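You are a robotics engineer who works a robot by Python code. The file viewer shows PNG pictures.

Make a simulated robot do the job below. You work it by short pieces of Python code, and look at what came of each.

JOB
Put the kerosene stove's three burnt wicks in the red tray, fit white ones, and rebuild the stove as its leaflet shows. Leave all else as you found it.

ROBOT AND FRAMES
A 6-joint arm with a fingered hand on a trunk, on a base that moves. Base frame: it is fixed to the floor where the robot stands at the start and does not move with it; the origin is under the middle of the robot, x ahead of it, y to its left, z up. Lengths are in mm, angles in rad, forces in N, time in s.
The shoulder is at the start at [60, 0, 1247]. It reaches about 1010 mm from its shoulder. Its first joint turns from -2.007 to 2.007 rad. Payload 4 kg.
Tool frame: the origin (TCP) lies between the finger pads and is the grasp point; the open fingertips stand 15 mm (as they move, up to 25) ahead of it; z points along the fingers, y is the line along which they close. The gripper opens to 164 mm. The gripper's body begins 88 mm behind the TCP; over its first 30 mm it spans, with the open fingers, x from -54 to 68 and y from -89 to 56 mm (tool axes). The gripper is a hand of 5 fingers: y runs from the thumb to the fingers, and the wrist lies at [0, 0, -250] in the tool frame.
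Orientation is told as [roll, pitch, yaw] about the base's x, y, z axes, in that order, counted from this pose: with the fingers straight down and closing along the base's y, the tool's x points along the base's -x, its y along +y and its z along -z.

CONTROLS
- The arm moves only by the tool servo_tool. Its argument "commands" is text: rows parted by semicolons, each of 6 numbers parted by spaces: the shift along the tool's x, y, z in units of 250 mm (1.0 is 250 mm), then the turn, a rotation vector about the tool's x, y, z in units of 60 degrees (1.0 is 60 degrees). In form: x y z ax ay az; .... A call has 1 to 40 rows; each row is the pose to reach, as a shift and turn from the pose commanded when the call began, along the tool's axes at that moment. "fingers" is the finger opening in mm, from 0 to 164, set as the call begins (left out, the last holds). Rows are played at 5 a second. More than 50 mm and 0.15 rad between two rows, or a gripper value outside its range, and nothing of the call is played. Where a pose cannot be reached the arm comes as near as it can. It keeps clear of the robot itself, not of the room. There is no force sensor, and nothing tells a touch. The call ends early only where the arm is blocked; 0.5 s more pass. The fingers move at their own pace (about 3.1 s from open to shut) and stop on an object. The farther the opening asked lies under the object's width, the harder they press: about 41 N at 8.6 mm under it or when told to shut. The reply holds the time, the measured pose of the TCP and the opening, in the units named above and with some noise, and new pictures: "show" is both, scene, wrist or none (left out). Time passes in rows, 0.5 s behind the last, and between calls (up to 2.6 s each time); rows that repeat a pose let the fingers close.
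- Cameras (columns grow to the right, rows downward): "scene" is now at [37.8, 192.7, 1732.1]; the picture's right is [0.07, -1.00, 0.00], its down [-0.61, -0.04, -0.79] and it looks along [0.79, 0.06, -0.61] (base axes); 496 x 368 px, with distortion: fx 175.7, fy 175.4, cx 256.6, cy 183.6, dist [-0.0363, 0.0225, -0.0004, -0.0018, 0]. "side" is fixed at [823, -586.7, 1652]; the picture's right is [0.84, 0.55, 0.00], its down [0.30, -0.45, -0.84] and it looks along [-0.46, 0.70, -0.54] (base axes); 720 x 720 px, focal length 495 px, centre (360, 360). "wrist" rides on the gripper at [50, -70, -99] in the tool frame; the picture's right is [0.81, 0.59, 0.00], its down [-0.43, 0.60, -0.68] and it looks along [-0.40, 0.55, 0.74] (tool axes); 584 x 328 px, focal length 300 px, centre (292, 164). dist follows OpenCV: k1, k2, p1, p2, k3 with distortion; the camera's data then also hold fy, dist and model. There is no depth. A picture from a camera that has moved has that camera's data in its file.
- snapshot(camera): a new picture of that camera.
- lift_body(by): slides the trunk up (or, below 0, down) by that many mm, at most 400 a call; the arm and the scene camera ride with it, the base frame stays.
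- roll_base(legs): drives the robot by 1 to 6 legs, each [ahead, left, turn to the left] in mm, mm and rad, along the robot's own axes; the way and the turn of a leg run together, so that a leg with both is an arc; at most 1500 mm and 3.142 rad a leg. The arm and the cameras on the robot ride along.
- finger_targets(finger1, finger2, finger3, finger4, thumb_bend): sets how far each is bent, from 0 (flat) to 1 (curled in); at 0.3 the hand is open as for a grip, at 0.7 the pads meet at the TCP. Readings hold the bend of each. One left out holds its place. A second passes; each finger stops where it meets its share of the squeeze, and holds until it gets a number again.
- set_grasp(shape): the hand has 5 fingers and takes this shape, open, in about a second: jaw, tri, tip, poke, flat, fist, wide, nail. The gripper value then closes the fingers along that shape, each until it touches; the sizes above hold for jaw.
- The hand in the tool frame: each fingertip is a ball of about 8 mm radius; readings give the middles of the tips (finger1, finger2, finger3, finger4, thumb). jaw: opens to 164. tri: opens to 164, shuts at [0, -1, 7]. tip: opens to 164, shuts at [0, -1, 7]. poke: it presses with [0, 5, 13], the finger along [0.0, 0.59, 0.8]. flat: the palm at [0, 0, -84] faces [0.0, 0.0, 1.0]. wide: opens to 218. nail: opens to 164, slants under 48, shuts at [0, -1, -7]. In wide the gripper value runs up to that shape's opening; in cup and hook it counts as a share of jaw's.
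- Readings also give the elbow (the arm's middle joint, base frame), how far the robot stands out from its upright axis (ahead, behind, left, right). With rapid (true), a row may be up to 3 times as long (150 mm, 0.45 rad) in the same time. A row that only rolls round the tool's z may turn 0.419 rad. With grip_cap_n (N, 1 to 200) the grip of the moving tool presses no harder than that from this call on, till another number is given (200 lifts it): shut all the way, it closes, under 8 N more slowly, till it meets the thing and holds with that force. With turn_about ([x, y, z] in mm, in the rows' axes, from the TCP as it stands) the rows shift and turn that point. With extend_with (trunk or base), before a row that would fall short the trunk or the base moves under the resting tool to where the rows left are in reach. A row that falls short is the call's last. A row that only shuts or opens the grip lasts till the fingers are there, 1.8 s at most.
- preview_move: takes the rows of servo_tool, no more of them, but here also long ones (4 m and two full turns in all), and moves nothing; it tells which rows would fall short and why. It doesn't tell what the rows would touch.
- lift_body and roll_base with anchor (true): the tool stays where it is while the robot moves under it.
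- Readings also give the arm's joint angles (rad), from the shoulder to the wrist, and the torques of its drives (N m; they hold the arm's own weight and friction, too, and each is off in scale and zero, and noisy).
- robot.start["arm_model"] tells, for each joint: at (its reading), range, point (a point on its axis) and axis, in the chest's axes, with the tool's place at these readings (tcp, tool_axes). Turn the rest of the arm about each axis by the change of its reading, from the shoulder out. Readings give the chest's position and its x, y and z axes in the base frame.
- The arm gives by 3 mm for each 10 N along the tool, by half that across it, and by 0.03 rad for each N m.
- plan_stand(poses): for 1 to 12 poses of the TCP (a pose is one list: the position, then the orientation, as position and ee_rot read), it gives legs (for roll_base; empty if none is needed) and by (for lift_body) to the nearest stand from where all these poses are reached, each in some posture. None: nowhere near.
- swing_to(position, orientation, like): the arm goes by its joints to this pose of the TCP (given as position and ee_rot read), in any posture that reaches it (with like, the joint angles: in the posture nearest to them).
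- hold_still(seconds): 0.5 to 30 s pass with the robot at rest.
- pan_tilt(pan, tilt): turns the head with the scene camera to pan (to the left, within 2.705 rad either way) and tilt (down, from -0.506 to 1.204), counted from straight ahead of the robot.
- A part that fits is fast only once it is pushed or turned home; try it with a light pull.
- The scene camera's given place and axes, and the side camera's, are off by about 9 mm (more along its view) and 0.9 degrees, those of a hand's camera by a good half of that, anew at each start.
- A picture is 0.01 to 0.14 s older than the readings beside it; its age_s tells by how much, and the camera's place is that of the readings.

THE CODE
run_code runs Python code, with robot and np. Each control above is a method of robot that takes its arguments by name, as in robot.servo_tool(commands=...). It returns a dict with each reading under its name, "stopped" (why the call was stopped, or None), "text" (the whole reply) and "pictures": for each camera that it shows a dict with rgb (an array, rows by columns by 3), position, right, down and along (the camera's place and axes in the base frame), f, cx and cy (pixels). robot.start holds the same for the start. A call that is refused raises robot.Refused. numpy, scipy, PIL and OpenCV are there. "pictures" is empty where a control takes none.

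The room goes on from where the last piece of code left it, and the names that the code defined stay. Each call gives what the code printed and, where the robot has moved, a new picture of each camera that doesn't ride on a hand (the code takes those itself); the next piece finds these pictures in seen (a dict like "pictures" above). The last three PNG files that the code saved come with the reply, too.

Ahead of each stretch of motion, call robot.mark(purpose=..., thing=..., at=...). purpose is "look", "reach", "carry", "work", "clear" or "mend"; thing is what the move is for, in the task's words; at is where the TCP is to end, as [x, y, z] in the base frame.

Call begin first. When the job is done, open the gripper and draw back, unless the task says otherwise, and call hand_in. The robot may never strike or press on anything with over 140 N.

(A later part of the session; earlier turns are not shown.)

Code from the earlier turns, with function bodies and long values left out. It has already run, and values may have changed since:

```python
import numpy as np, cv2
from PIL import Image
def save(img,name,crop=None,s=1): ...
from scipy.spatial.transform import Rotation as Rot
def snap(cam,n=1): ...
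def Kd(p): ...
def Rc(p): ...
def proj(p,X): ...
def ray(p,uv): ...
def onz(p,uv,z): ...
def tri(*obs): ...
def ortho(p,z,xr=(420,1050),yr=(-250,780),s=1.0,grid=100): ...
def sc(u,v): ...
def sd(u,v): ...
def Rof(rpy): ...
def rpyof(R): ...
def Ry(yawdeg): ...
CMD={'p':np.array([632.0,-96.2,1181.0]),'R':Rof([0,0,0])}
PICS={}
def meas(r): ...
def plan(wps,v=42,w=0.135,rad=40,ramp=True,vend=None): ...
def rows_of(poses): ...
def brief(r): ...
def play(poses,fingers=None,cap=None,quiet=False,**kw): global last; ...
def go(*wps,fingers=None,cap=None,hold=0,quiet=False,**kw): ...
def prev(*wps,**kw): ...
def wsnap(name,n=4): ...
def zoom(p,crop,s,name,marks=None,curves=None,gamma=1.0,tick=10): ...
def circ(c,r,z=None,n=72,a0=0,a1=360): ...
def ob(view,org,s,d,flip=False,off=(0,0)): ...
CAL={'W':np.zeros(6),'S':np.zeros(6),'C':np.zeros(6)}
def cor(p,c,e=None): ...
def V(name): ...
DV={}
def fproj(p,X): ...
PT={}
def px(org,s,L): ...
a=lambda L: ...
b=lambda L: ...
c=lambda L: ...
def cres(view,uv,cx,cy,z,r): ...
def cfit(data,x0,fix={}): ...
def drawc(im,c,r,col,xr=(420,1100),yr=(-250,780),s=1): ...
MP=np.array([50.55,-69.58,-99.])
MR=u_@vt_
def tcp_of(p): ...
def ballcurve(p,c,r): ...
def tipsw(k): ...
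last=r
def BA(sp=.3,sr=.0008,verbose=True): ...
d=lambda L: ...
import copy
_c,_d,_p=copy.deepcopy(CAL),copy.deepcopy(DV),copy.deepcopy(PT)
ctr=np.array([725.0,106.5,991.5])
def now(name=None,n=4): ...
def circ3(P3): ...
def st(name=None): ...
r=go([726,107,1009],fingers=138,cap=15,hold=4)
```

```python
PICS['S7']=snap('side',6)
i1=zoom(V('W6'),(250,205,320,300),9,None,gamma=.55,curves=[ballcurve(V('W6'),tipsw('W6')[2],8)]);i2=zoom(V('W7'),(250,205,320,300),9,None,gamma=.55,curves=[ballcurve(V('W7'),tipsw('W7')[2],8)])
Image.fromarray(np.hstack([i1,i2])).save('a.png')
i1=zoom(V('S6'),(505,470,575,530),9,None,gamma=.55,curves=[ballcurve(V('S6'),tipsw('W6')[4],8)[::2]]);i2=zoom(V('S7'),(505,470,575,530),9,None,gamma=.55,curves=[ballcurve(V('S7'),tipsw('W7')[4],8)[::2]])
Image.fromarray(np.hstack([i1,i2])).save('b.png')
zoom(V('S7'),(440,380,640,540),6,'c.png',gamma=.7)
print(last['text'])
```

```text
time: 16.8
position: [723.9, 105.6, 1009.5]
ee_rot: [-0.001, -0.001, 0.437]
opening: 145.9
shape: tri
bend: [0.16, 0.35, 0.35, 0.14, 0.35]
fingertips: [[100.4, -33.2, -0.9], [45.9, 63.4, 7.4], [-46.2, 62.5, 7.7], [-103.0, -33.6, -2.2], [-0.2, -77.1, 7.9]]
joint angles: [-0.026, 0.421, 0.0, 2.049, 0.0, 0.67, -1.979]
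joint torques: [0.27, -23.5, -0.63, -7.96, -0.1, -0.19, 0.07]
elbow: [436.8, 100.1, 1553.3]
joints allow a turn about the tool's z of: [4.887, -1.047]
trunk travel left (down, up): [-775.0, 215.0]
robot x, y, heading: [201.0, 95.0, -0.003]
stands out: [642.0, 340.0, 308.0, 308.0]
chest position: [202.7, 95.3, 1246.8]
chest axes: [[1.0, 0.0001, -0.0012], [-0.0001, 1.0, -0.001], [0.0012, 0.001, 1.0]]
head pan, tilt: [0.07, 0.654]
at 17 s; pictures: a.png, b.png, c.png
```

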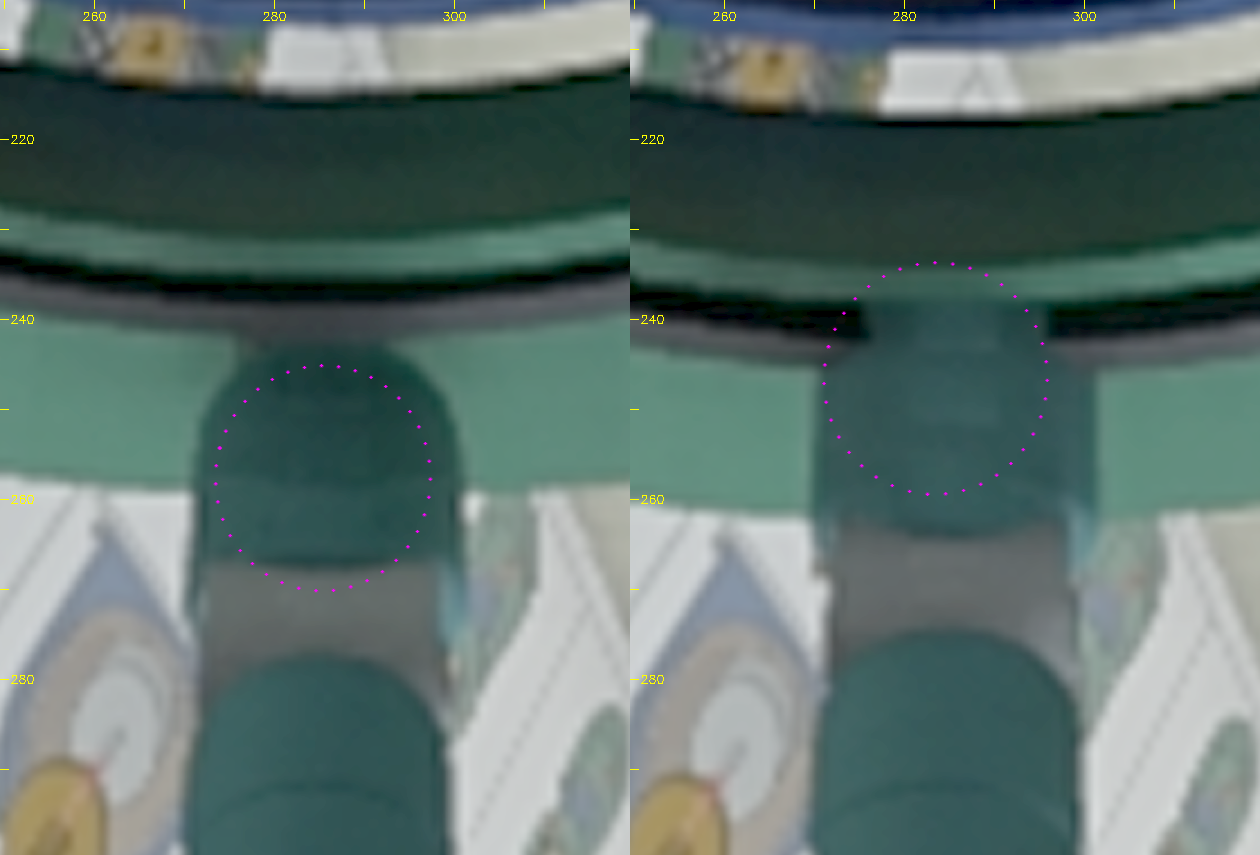

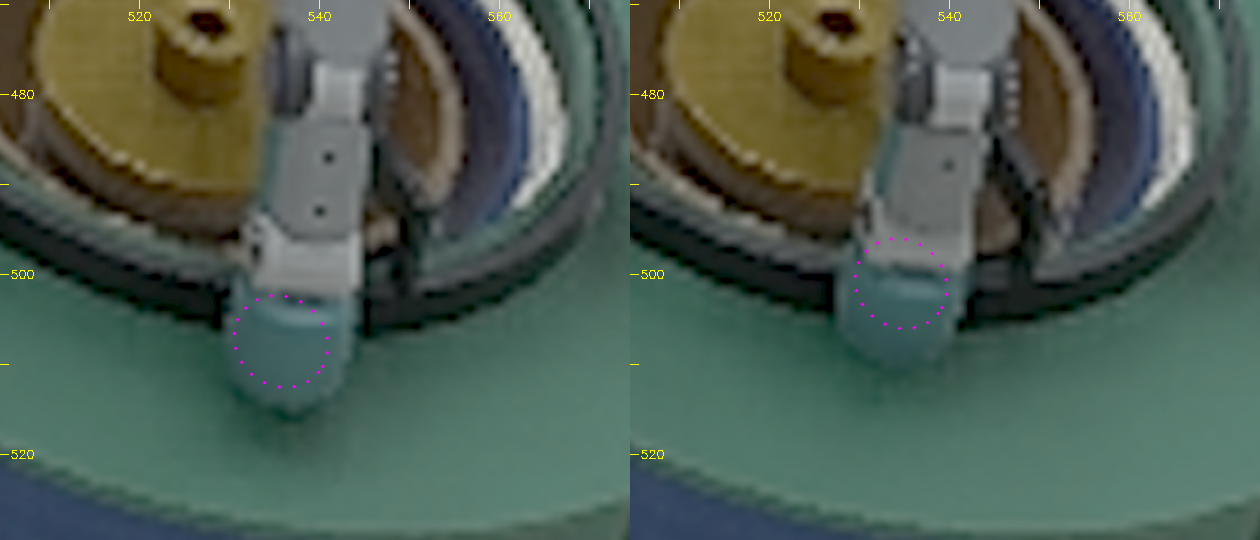

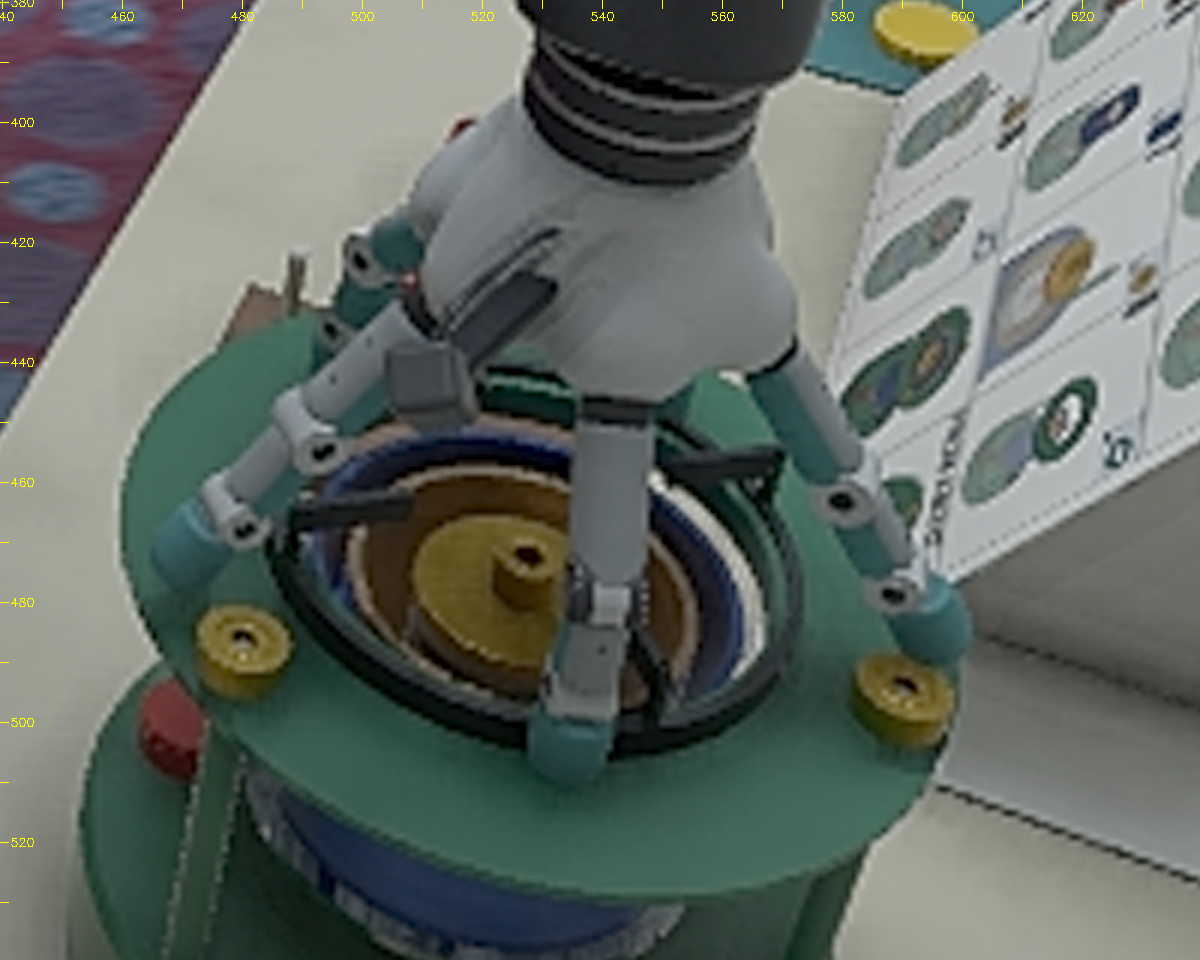

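```python
robot.mark(purpose='carry',thing='pan support',at=[900,-62,806])
r=go([725.5,107,1023],v=5);st('W8');print(r['bend'],r['fingertips'])
PICS['S8']=snap('side',6)
zoom(V('W8'),(100,0,480,328),3,'a.png',gamma=.8)
zoom(V('S8'),(440,380,640,540),6,'c.png',gamma=.7)
```

```text
t 18.3 pos [ 724.   106.1 1024.3] err [-1.5 -0.9  1.3] rpy [-0.1  0.1 24.9] open 148.4 stop None 
   tq [0.3, -25.52, -0.62, -10.48, 0.04, -0.04, 0.04] q [-0.024, 0.393, 0.0, 2.046, 0.0, 0.702, -1.981] chestz 1246.8
  TCP [ 723.6  106.2 1024.2] off [-1.9 -0.8  1.2] rpy [ 0.02  0.05 24.9 ] tips [[46.0, 63.6, 7.5], [-47.1, 64.3, 7.9], [0.5, -77.4, 8.0]] circle(tool) [-1.02  0.93] r 70.35 tipz [1016.8 1016.3 1016.2]
[0.2, 0.36, 0.35, 0.17, 0.34] [[95.8, -31.0, 3.1], [46.0, 63.6, 7.5], [-47.1, 64.3, 7.9], [-100.0, -32.6, -0.1], [0.5, -77.4, 8.0]]
at 18 s; pictures: scene, side, a.png, c.png
```

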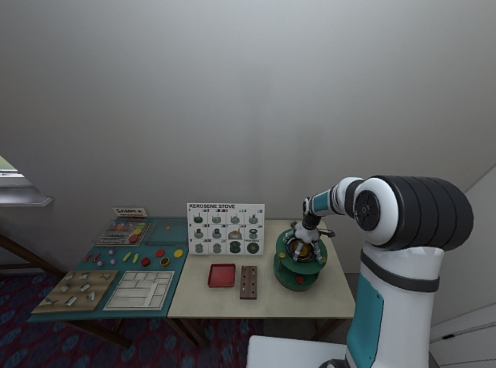

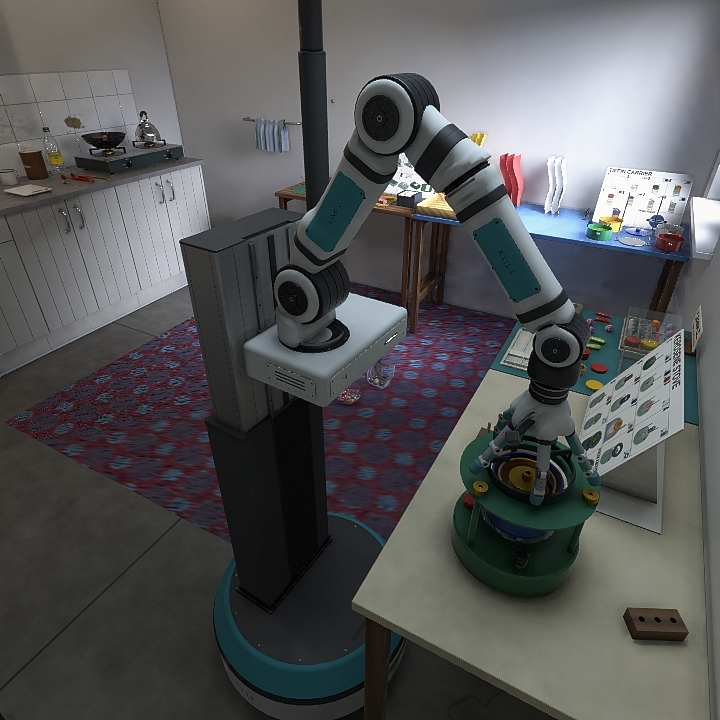

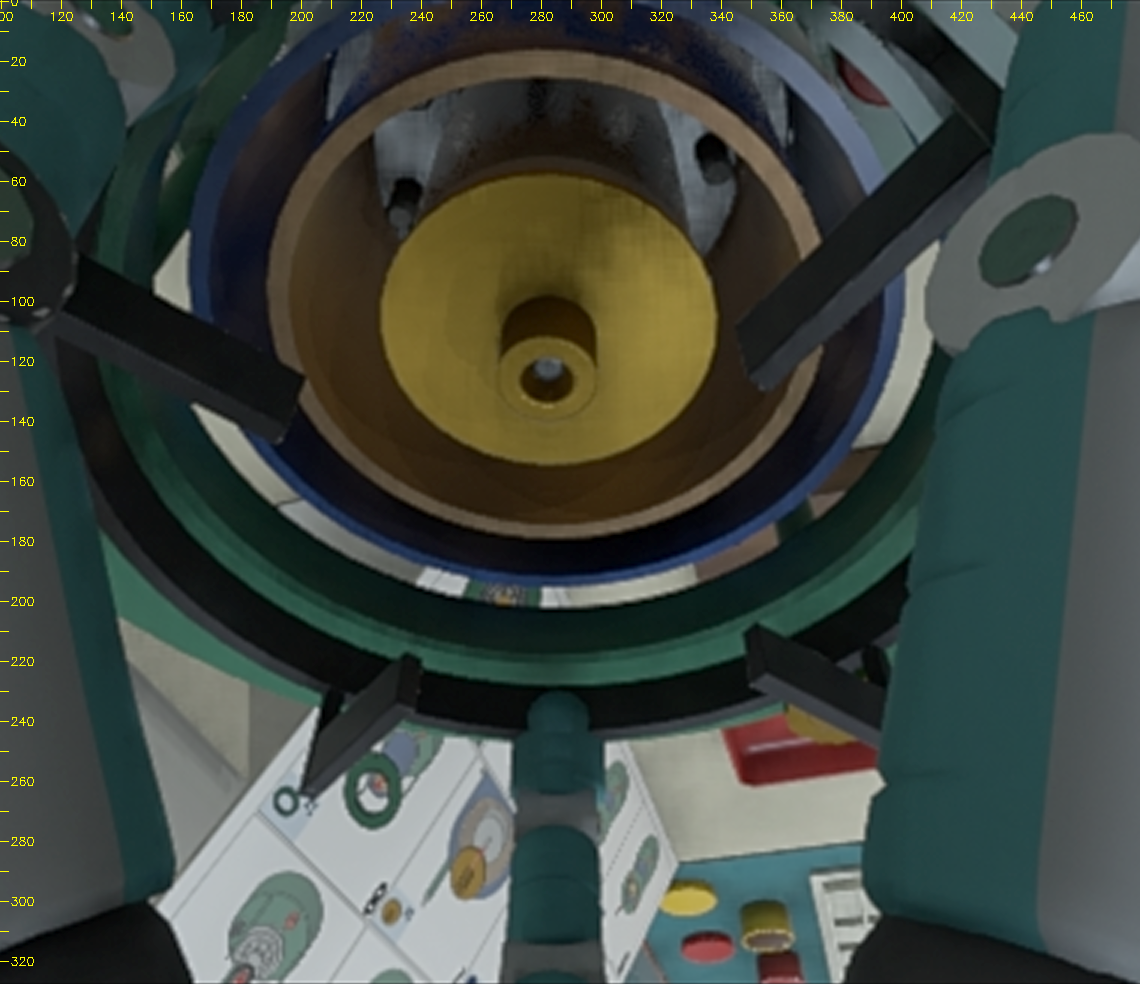

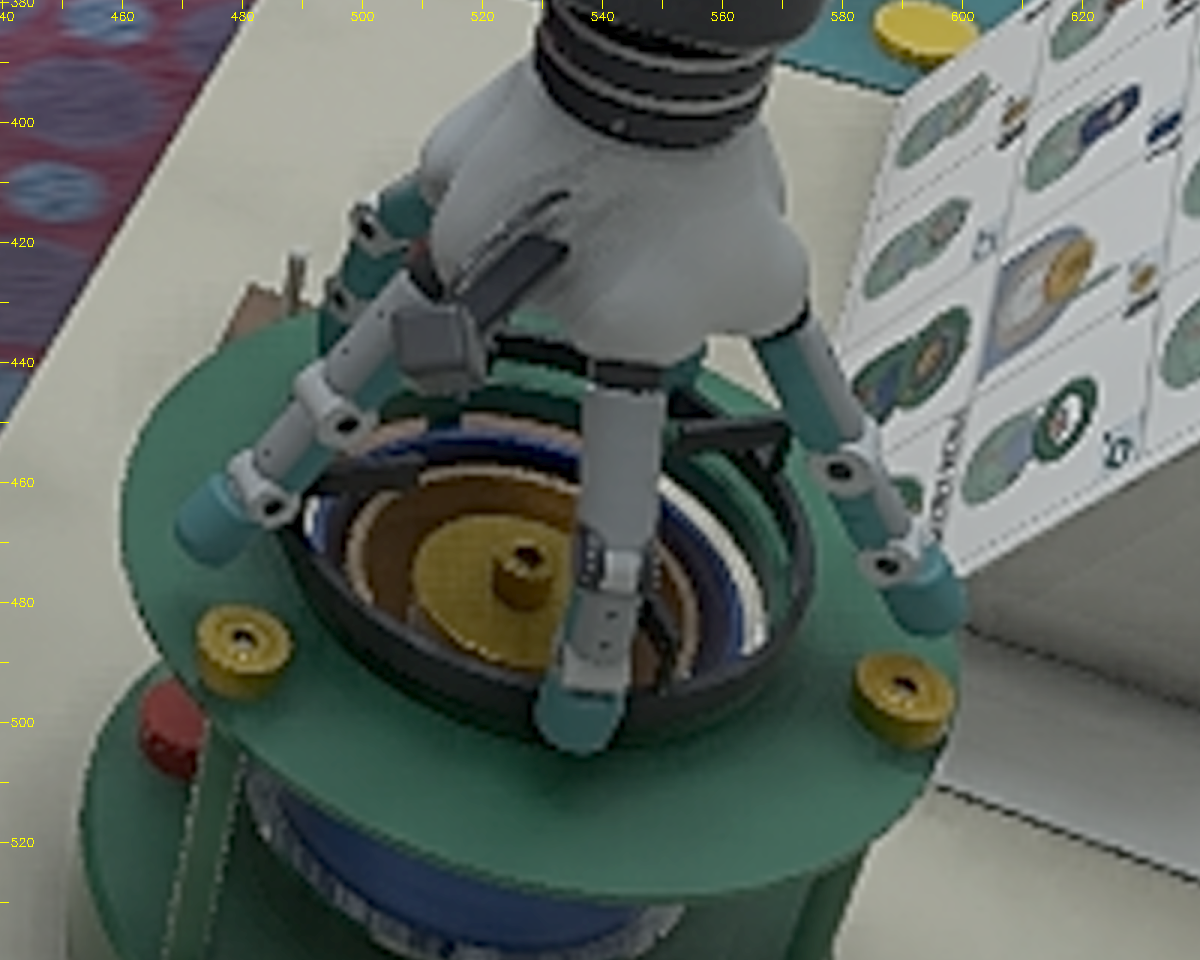

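```python
print(tri((V('W1'),px((180,40),5,[(84,532)])[0]),(V('S'),px((610,590),7,[(158,343)])[0])),tri((V('W1'),px((180,40),5,[(177,560)])[0]),(V('S'),px((610,590),7,[(93,187)])[0])))
G_support=dict(T=PICS['W7']['T'],cmd=PICS['W7']['cmd'])
r=go([728,104,1050],[900,-62,1045],[900,-62,813],rad=[20,45],v=38);st('W9');print(r['bend'],r['fingertips'])
PICS['S9']=snap('side',6)
zoom(V('W9'),(100,0,480,328),3,'a.png',gamma=.8)
zoom(V('S9'),(540,560,720,720),6,'c.png',gamma=.7)
```

```text
(array([963.477,  33.586, 795.276]), [array([-0. , -0.3]), array([ 0.2, -0.2])]) (array([943.646,  67.147, 794.562]), [array([-0. , -0.3]), array([ 0.2, -0.2])])
t 21.4 pos [897.9 -63.  816.4] err [-2.1 -1.   3.4] rpy [-0.1  0.1 24.9] open 148.3 stop None 
   tq [0.11, -33.1, -0.42, -8.76, 0.14, -0.46, 0.0] q [0.243, 1.229, 0.0, 1.141, 0.0, 0.771, -2.248] chestz 1246.9
  TCP [897.9 -62.5 816.1] off [-2.1 -0.5  3.1] rpy [ 0.    0.02 24.91] tips [[47.2, 62.3, 8.5], [-46.3, 63.2, 7.9], [0.5, -77.4, 8.0]] circle(tool) [-0.15  0.47] r 69.88 tipz [807.6 808.2 808.1]
[0.2, 0.35, 0.35, 0.17, 0.34] [[95.8, -31.0, 3.1], [47.2, 62.3, 8.5], [-46.3, 63.2, 7.9], [-100.0, -32.6, -0.1], [0.5, -77.4, 8.0]]
at 21 s; pictures: scene, side, a.png, c.png
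```

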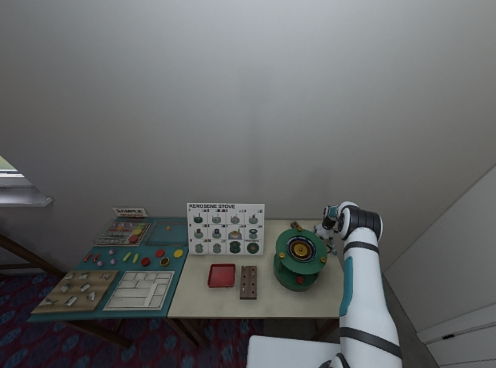

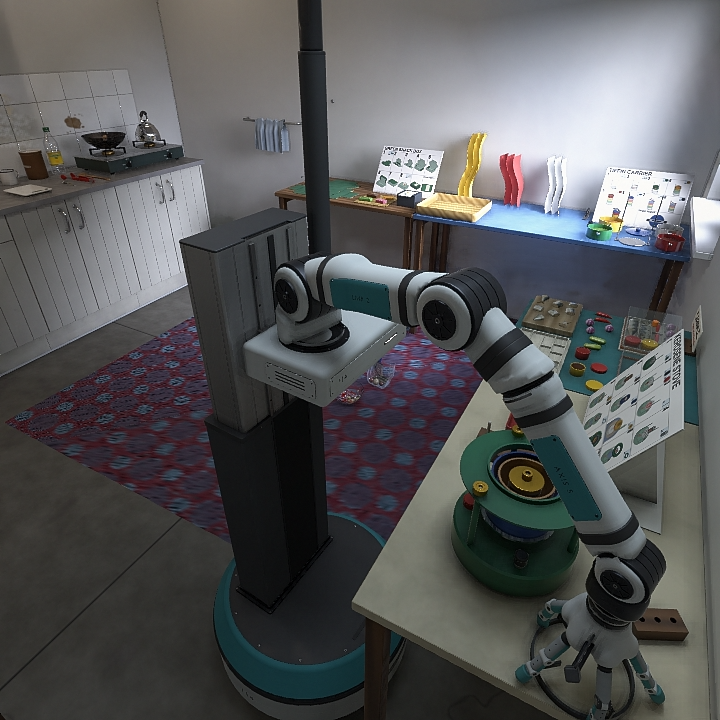

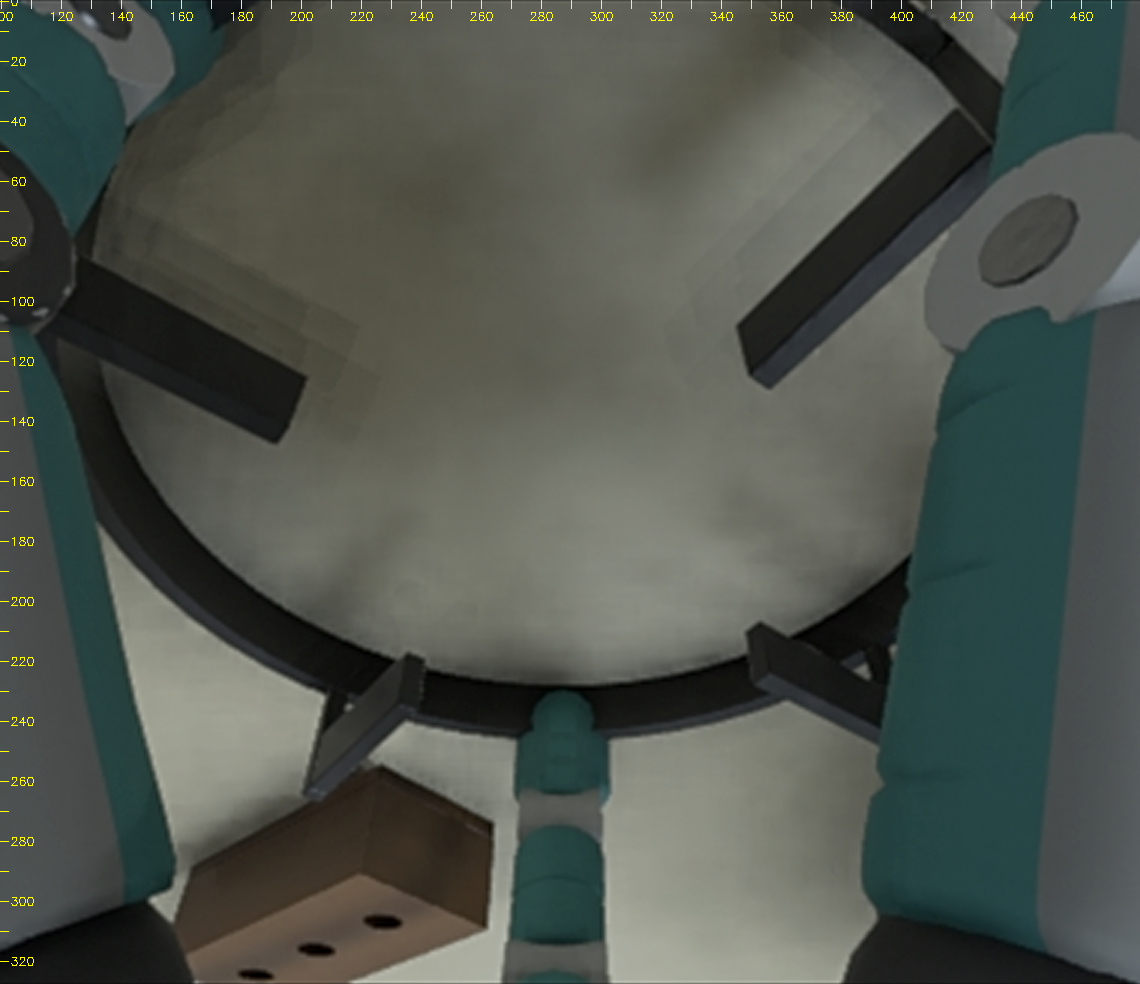

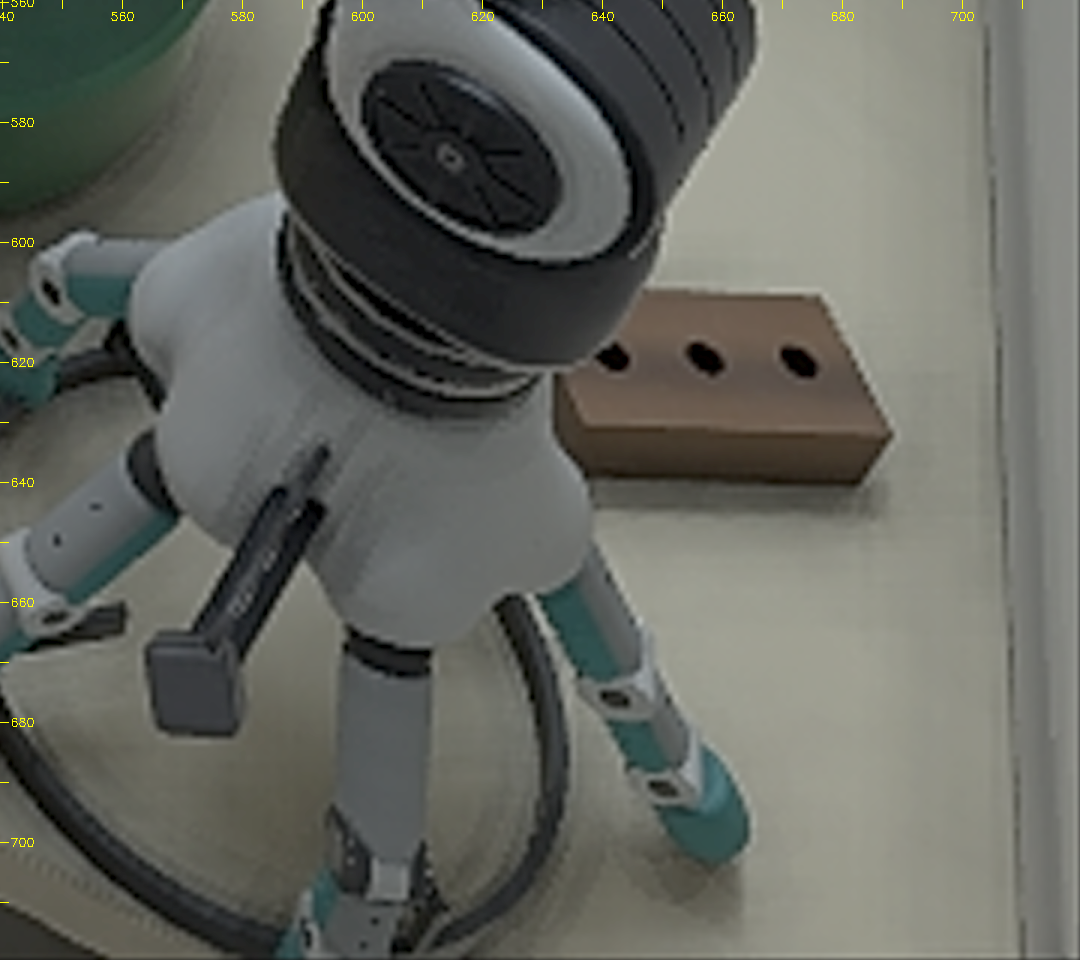

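```python
ob('W9',(100,0),3,dict(b1=(381,767),b2=(493,824),b4=(190,868),bk1=(361,873),bk2=(487,928),h1=(383,922),h2=(316,949),h3=(255,974)))
ob('S',(610,590),7,dict(b1=(158,343),b2=(93,187),b4=(513,357)));ob('W1',(180,40),5,dict(b1=(84,532),b2=(177,560)))
ob('W6',(100,0),3,dict(knob=(551,419),nutL=(857,756),n7=(389,938),n8=(281,829)))
BA(sp=.6,sr=.001,verbose=['b1','b2','b4','bk1','bk2','h1','h2','h3','tcR','nutL','nutR','nutB','knob','lfBL'])
```

```text
cost 46.7 W [ 3.791 -3.935 -3.191] [-0.205 -0.014  0.327] sd [0.525 0.751 1.083] [0.096 0.083 0.097] S [-3.809  7.605  3.328] [0.092 0.012 0.032] 
fix [[0.2, 1.1], [-0.3, 0.2], [0.1, -0.8], [1.2, -0.0], [-0.4, 0.1], [-0.2, -0.7], [0.2, -0.3]]
S rms 0.28 [('bk1', array([ 0.1, -0.9]))] [0. 0. 0.]
W0 rms 0.23 [] [-0.23  0.89  0.67]
W1 rms 0.42 [('bk2', array([-0.4,  1.7]))] [ 0.01 -0.4  -0.61]
W2 rms 0.15 [] [ 0.27 -0.09 -0.32]
W3 rms 0.07 [] [ 0.05  0.31 -0.4 ]
W4 rms 0.10 [] [-0.04  0.13  0.01]
W5 rms 0.32 [('g48', array([ 0.2, -0.9]))] [ 0.21 -0.54 -0.25]
W6 rms 0.16 [] [0.19 0.13 0.62]
W9 rms 0.09 [] [-0.53 -0.35  0.22]
nutL [ 676.4  198.8 1004.7] [0.5 0.7 0.9]
nutB [ 830.   102.2 1004.1] [0.6 0.8 1. ]
knob [725.1 106.  991.9] [0.5 0.7 1. ]
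nutR [ 669.1   17.4 1005. ] [0.6 1.  1.2]
h1 [964.5  58.  824.4] [0.9 1.2 1.3]
h2 [986.9  71.3 824.2] [0.9 1.2 1.3]
h3 [1009.3   84.6  824.2] [0.9 1.2 1.3]
bk1 [961.7  34.3 823.4] [0.9 1.3 1.3]
bk2 [941.2  67.  823.9] [0.8 1.3 1.3]
tcR [ 525.4 -167.8  789.9] [1.  1.3 2.1]
lfBL [754.5 698.5 803.2] [1.1 1.4 2.1]
b1 [961.1  33.2 798. ] [0.9 1.3 1.5]
b2 [941.6  66.3 797.6] [0.8 1.3 1.4]
b4 [1033.2   76.3  797.3] [1.1 1.4 1.5]
at 21 s; pictures: none, as the robot has not moved
```

```python
ZT=797.5
for k in['nutL','nutR','nutB']: print(k,PT[k])
NUT={k:PT['nut'+k].copy() for k in 'LRB'};ctr=np.mean(list(NUT.values()),0);print(ctr)
P_support=dict(T=PICS['W9']['T'],cmd=PICS['W9']['cmd'])
robot.mark(purpose='clear',thing='pan support',at=[900,-62,880])
p0=CMD['p'].copy();R_=CMD['R'].copy()
r=play([(p0+[0,0,-.5],R_)]*3+[(p0+[0,0,6],R_),(p0+[0,0,30],R_),(p0+[0,0,65],R_)],fingers=164)
print(r['fingertips'],r['bend']);now('W10')
robot.mark(purpose='reach',thing='back nut',at=[830,102,1014])
r=go(([895,-55,1060],10),([831.5,103,1055],-20),fingers=42,rad=70);st('W11');print(r['fingertips'],r['bend'])
PICS['S11']=snap('side',6)
zoom(V('W11'),(100,0,480,328),3,'a.png',gamma=.8,curves=[circ(NUT['B'],13)])
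zoom(V('S11'),(500,400,720,720),3.5,'c.png',gamma=.7)
```

```text
nutL [ 676.357  198.792 1004.663]
nutR [ 669.069   17.412 1004.954]
nutB [ 829.968  102.164 1004.142]
[ 725.131  106.123 1004.586]
t 24.5 pos [897.4 -63.4 878.8] err [-2.6 -1.4  0.8] rpy [ 0.1  0.1 24.9] open 163.0 stop None 
   tq [0.04, -38.06, -0.15, -10.77, -0.02, -0.17, 0.08] q [0.241, 1.087, 0.0, 1.23, 0.0, 0.824, -2.246] chestz 1246.5
[[112.6, -36.3, -10.8], [52.8, 73.0, 6.7], [-52.3, 72.7, 6.3], [-112.6, -36.3, -10.8], [0.1, -90.4, 7.1]] [0.0, 0.3, 0.3, 0.0, 0.3]
t 27.6 pos [ 830.1  103.8 1055.1] err [-1.4  0.8  0.1] rpy [ -0.2  -0.1 -19.8] open 43.1 stop None 
   tq [0.19, -29.22, -0.37, -11.73, 0.13, -0.04, -0.02] q [-0.017, 0.571, 0.0, 1.66, -0.003, 0.909, -1.206] chestz 1246.2
  TCP [ 830.   103.6 1055.3] off [-1.5  0.6  0.3] rpy [ -0.08  -0.16 -19.82] tips [[17.0, 23.5, 5.5], [-17.0, 23.3, 5.9], [-0.6, -28.9, 6.4]] circle(tool) [0.14 0.01] r 20.92 tipz [1049.7 1049.4 1048.9]
[[112.6, -36.3, -10.8], [17.0, 23.5, 5.5], [-17.0, 23.3, 5.9], [-112.6, -36.3, -10.8], [-0.6, -28.9, 6.4]] [0.0, 0.6, 0.6, 0.0, 0.59]
at 28 s; pictures: scene, side, a.png, c.png
```

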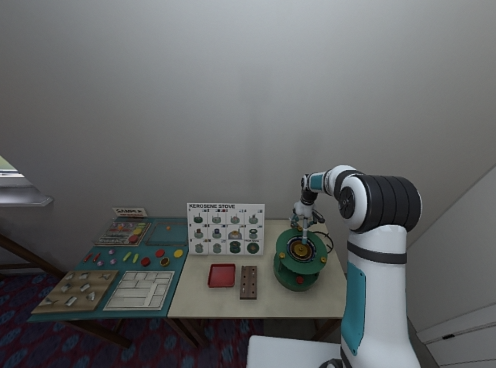

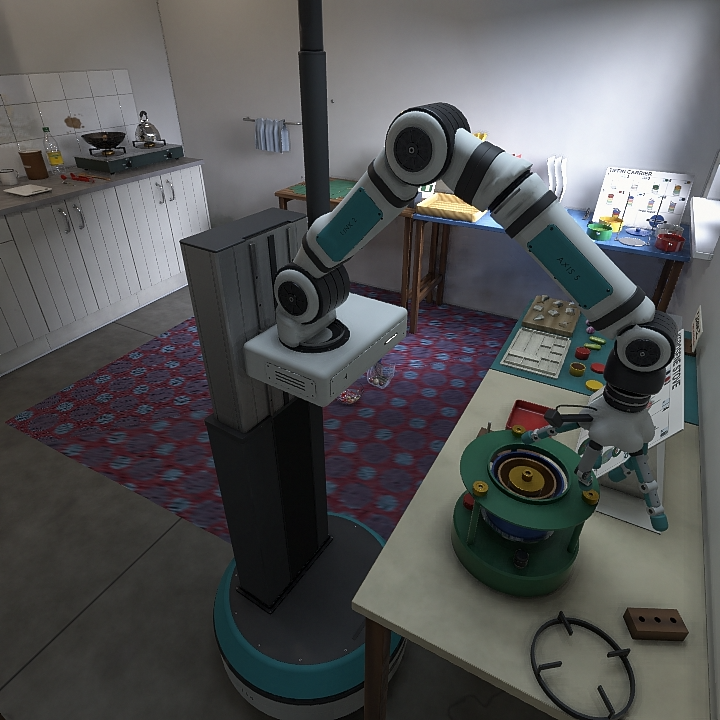

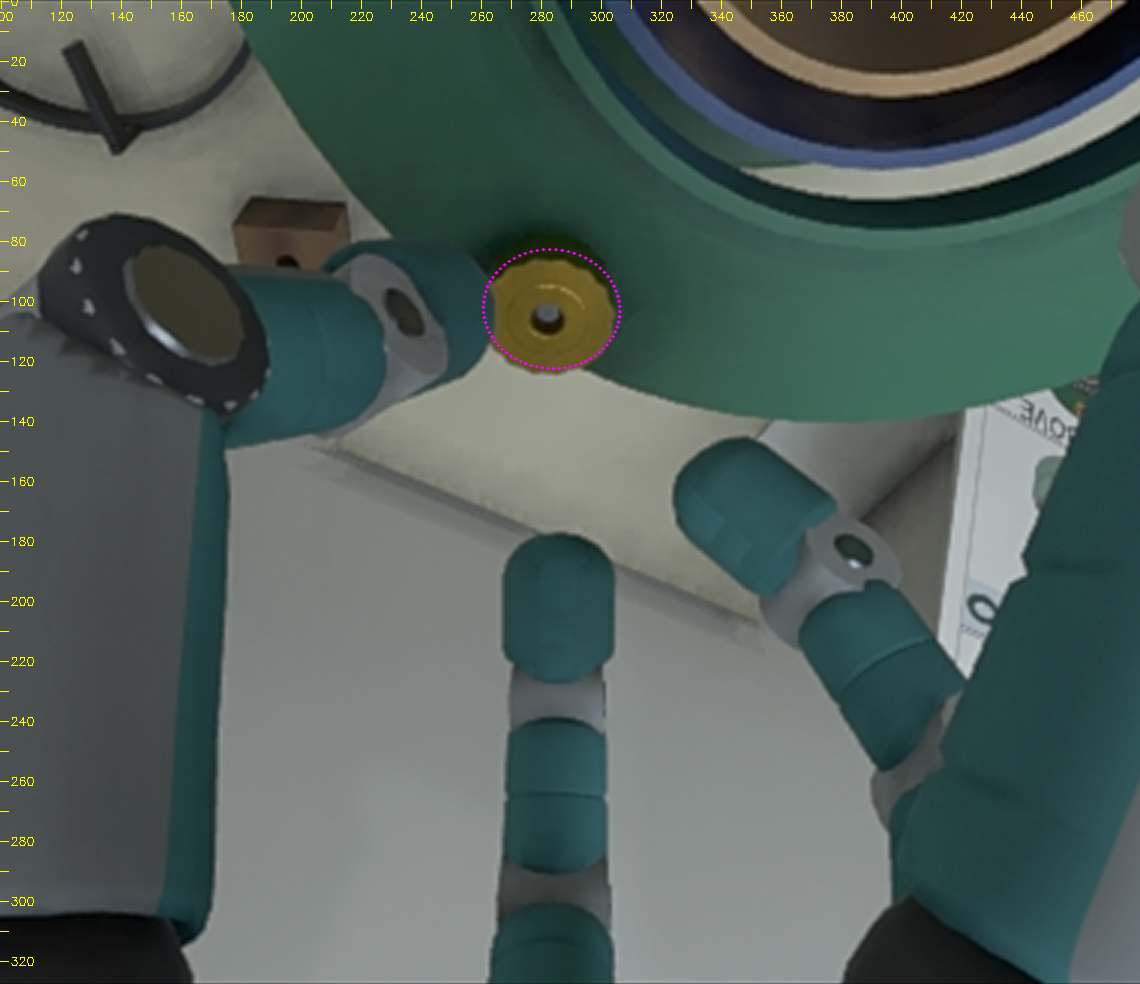

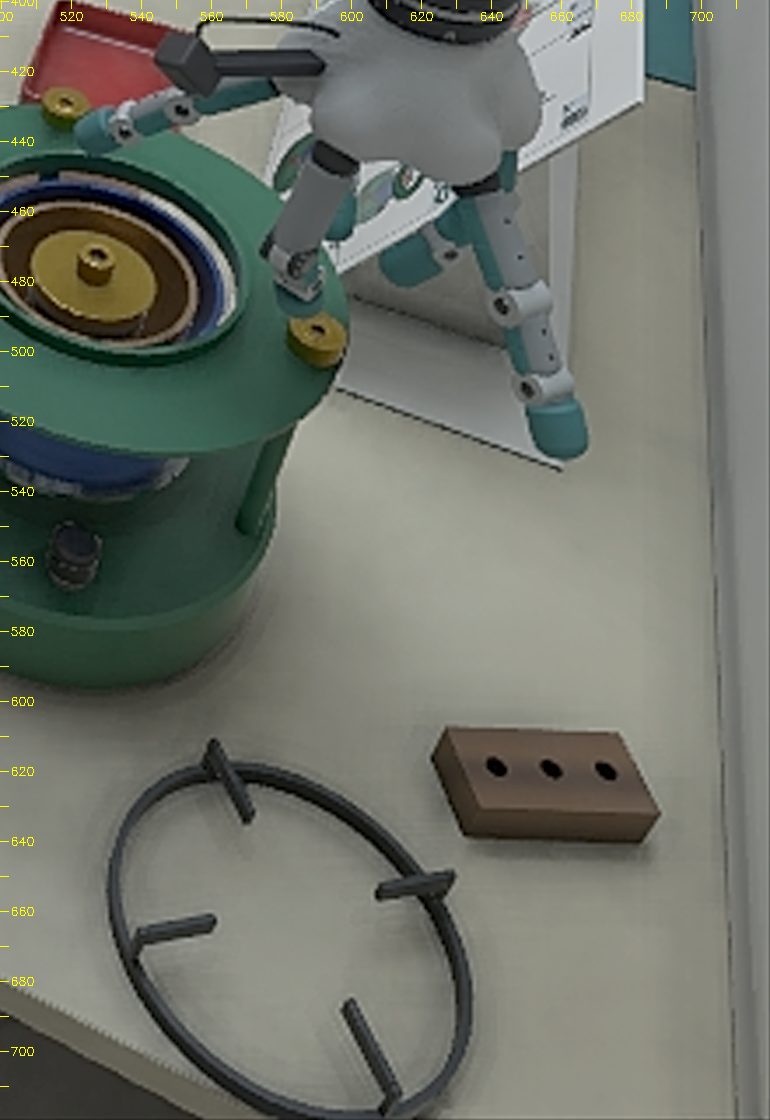

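```python
def fuse(p):
    t,R=tcp_of(p) if 'raw' not in p else p['raw'];p['raw']=(t,R);t2,R2=p['meas']
    T=(t+t2)/2;Rm=Rot.from_matrix([R,R2]).mean().as_matrix();p['T']=T;p['Rm']=Rm
    p['position']=T+Rm@MP;p['right'],p['down'],p['along']=MR@Rm.T
def now(name=None,n=4):
    p=wsnap(name or 'Wtmp',n if name else 1);fuse(p);return p['T'],p['Rm']
for k,p in PICS.items():
    if k[0]=='W' and 'meas' in p: fuse(p)
ob('W11',(100,0),3,dict(nutB=(548,317)))
BA(sp=.45,sr=.001,verbose=['b1','nutL','nutR','nutB','knob'])
zoom(V('W11'),(220,70,380,230),7,'a.png',gamma=.6,curves=[circ(PT['nutB'],13),circ(PT['nutB'],3.2,n=24)]+[ballcurve(V('W11'),t,8) for t in tipsw('W11')[[1,2,4]]])
```

```text
cost 46.1 W [ 3.327 -4.662 -3.848] [-0.151 -0.006  0.353] sd [0.468 0.695 0.96 ] [0.086 0.073 0.084] S [-4.012  7.316  1.707] [0.116 0.035 0.055] 
fix [[0.3, 1.0], [-0.5, -0.1], [-0.1, -0.9], [1.3, -0.0], [-0.4, 0.2], [-0.2, -0.7], [-0.1, -0.5]]
S rms 0.28 [('bk1', array([ 0.1, -0.9]))] [0. 0. 0.]
W0 rms 0.23 [] [-0.16  0.51  0.35]
W1 rms 0.42 [('bk2', array([-0.4,  1.7]))] [ 0.2  -0.25 -0.31]
W11 rms 0.07 [] [ 0.25 -0.11 -0.01]
W2 rms 0.16 [] [-0.1  -0.1  -0.18]
W3 rms 0.07 [] [ 0.04  0.22 -0.13]
W4 rms 0.09 [] [-0.02  0.15 -0.04]
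W5 rms 0.32 [('g48', array([ 0.2, -0.9]))] [ 0.22  0.09 -0.06]
W6 rms 0.16 [] [ 0.1  -0.33  0.22]
W9 rms 0.10 [] [-0.47 -0.12  0.09]
nutL [ 676.5  198.3 1004.7] [0.5 0.6 0.9]
nutB [ 830.5  101.6 1004.3] [0.6 0.6 1. ]
knob [725.3 105.4 992.2] [0.4 0.6 1. ]
nutR [ 669.3   16.6 1005. ] [0.6 0.9 1.2]
b1 [961.7  32.5 798.2] [0.8 1.2 1.4]
at 28 s; pictures: a.png
```

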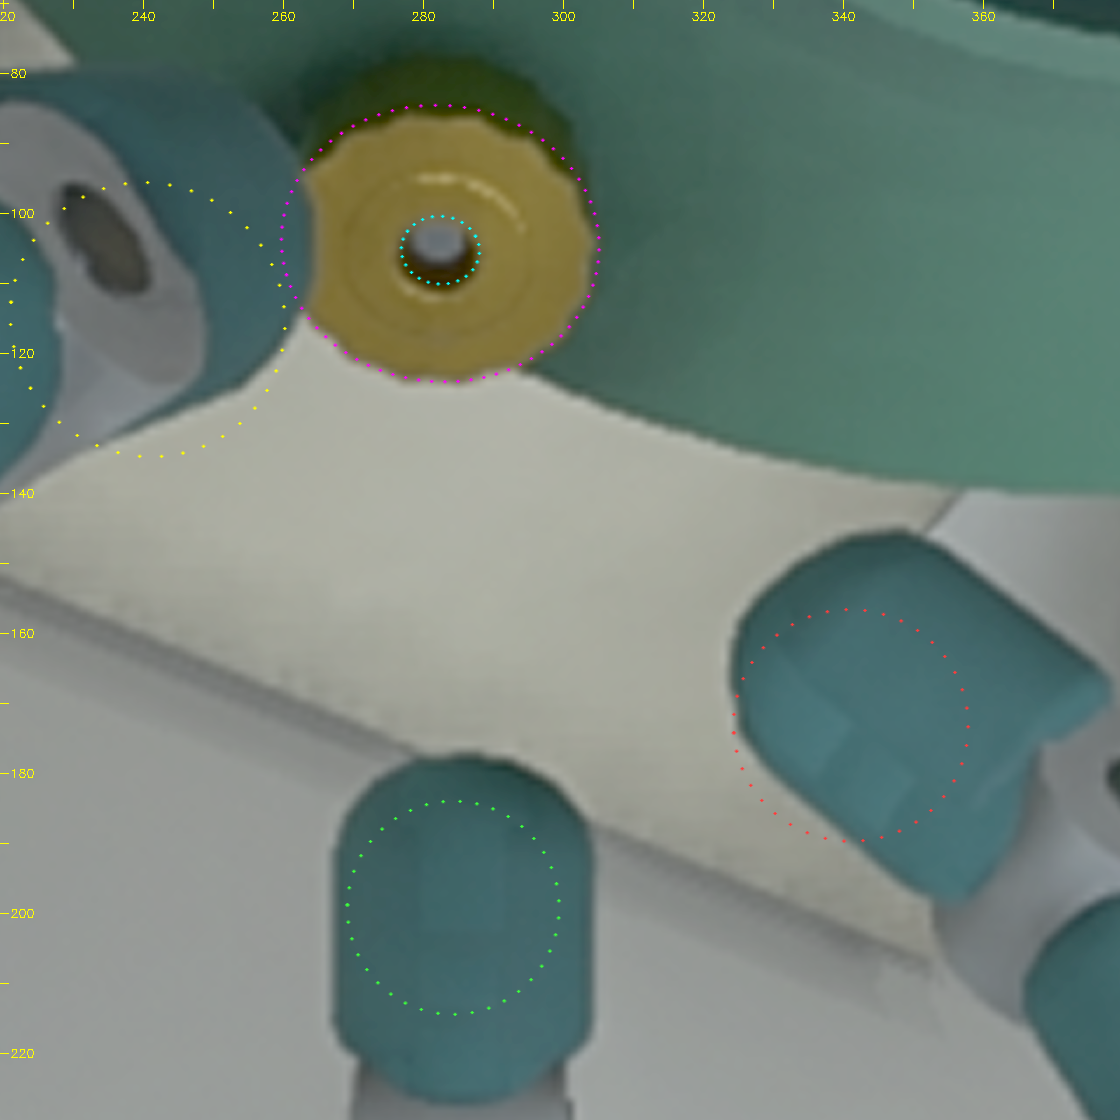

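```python
NUT={k:PT['nut'+k].copy() for k in 'LRB'};ctr=np.mean(list(NUT.values()),0);print(ctr)
def to(target,T=None):
    T=PICS[lastname()]['T'] if T is None else T
    return CMD['p']+np.array(target,float)-T
def lastname(): return LASTN[0]
LASTN=['W11']
def now(name=None,n=4):
    p=wsnap(name or 'Wtmp',n if name else 1);fuse(p);LASTN[0]=name or 'Wtmp';return p['T'],p['Rm']
r=go(to([830.5,101.6,1008.5]),v=22);st('W12')
zoom(V('W12'),(200,80,380,240),6,'a.png',gamma=.6,curves=[circ(PT['nutB'],13),circ(PT['nutB'],3.2,n=24)]+[ballcurve(V('W12'),t,8) for t in tipsw('W12')[[1,2,4]]])
PICS['S12']=snap('side',6);zoom(V('S12'),(550,460,630,530),10,'c.png',gamma=.6)
```

```text
[ 725.399  105.535 1004.684]
t 28.9 pos [ 831.8  102.1 1009.4] err [-0.212  1.123  1.15 ] rpy [  0.    0.  -19.8] open 42.5 stop None 
   tq [0.92, -26.95, -0.12, -9.51, -0.18, -0.15, 0.01] q [-0.014, 0.648, 0.0, 1.665, 0.0, 0.827, -1.211] chestz 1246.3
  TCP [ 830.9  102.4 1009.6] off [-1.1  1.4  1.3] rpy [  0.01  -0.05 -19.77] tips [[17.0, 23.5, 5.5], [-17.2, 22.6, 7.2], [-0.6, -28.9, 6.4]] circle(tool) [ 0.51 -0.12] r 20.8 tipz [1004.1 1002.4 1003.2]
at 29 s; pictures: scene, side, a.png, c.png
```

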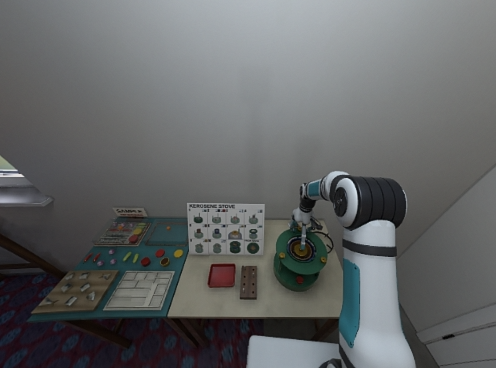

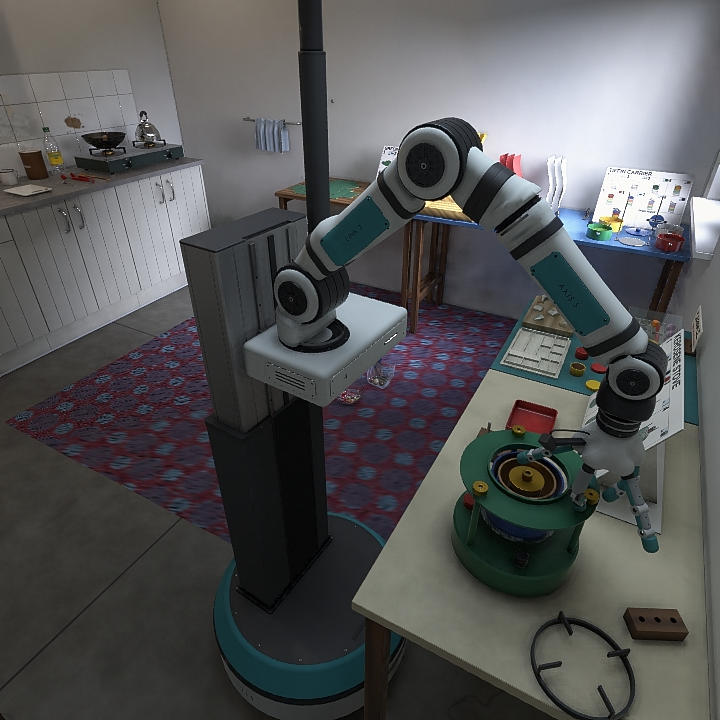

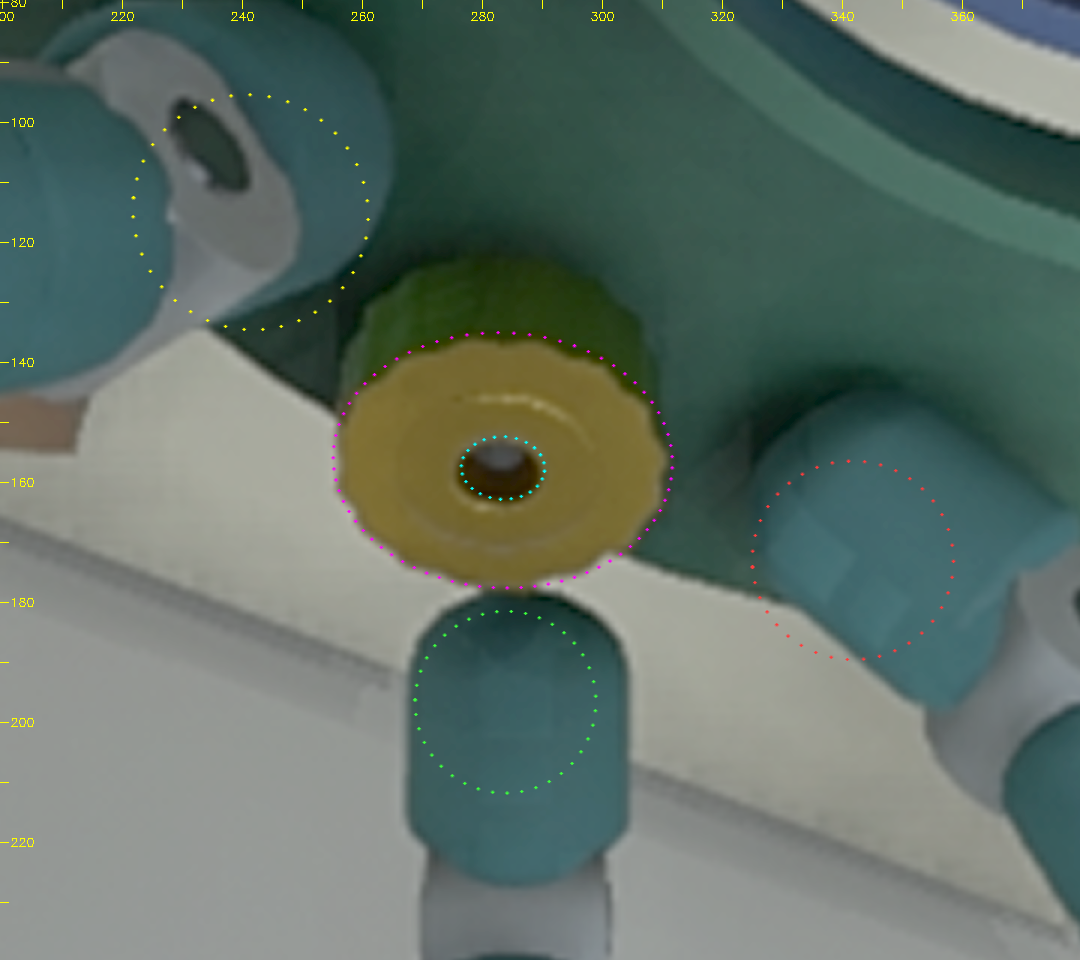

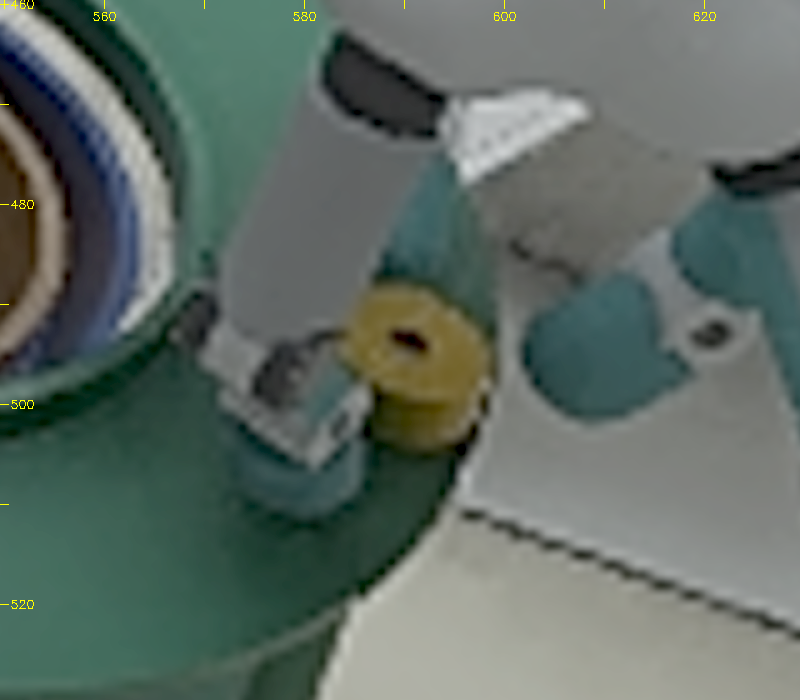

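```python
robot.mark(purpose='work',thing='back nut',at=[830,102,1012])
r=go(to([830.5,101.9,1008]),fingers=10,cap=20,hold=5);st('W13');print(r['fingertips'],r['bend'])
i1=zoom(V('W13'),(220,90,370,230),4,None,gamma=.6,curves=[ballcurve(V('W13'),t,8) for t in tipsw('W13')[[1,2,4]]])
r=go(CMD['p']+[0,0,4],v=2);st('W14');print(r['fingertips'],r['bend'])
i2=zoom(V('W14'),(220,90,370,230),4,None,gamma=.6,curves=[ballcurve(V('W14'),t,8) for t in tipsw('W14')[[1,2,4]]])
Image.fromarray(np.hstack([i1,i2])).save('a.png')
PICS['S14']=snap('side',6)
Image.fromarray(np.hstack([zoom(V(k),(440,400,640,610),3.5,None,gamma=.6) for k in('S12','S14')])).save('c.png')
```

```text
t 30.6 pos [ 830.5  100.9 1007.7] err [-1.132  0.447  1.049] rpy [  0.1  -0.3 -19.9] open 27.0 stop None 
   tq [0.4, -27.98, -0.56, -8.18, -0.1, 0.22, 0.0] q [-0.012, 0.648, 0.0, 1.67, -0.002, 0.819, -1.21] chestz 1246.2
  TCP [ 831.3  101.6 1007.5] off [-0.4  1.2  0.9] rpy [  0.08  -0.31 -19.95] tips [[11.2, 14.4, 5.3], [-12.8, 15.5, 5.8], [0.4, -17.1, 3.3]] circle(tool) [-1.43  1.13] r 10.32 tipz [1002.2 1001.8 1004.2]
[[96.0, -30.9, 1.0], [11.2, 14.4, 5.3], [-12.8, 15.5, 5.8], [-96.9, -31.6, 1.7], [0.4, -17.1, 3.3]] [0.21, 0.66, 0.65, 0.2, 0.64]
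t 31.5 pos [ 830.2  101.2 1008.2] err [-1.432  0.747 -2.451] rpy [ -0.1   0.  -20.1] open 25.8 stop None 
   tq [0.26, -32.84, -0.41, -10.63, -0.13, 0.93, -0.01] q [-0.01, 0.644, 0.0, 1.672, 0.0, 0.822, -1.21] chestz 1246.4
  TCP [ 829.9  100.9 1008.3] off [-1.7  0.4 -2.3] rpy [  0.02   0.   -20.06] tips [[10.5, 15.4, 5.4], [-13.6, 16.2, 6.8], [0.4, -17.1, 3.3]] circle(tool) [-2.03  1.47] r 10.73 tipz [1002.9 1001.5 1005. ]
[[90.5, -30.2, 4.1], [10.5, 15.4, 5.4], [-13.6, 16.2, 6.8], [-89.0, -29.2, 5.2], [0.4, -17.1, 3.3]] [0.26, 0.66, 0.64, 0.27, 0.64]
at 32 s; pictures: scene, side, a.png, c.png
```

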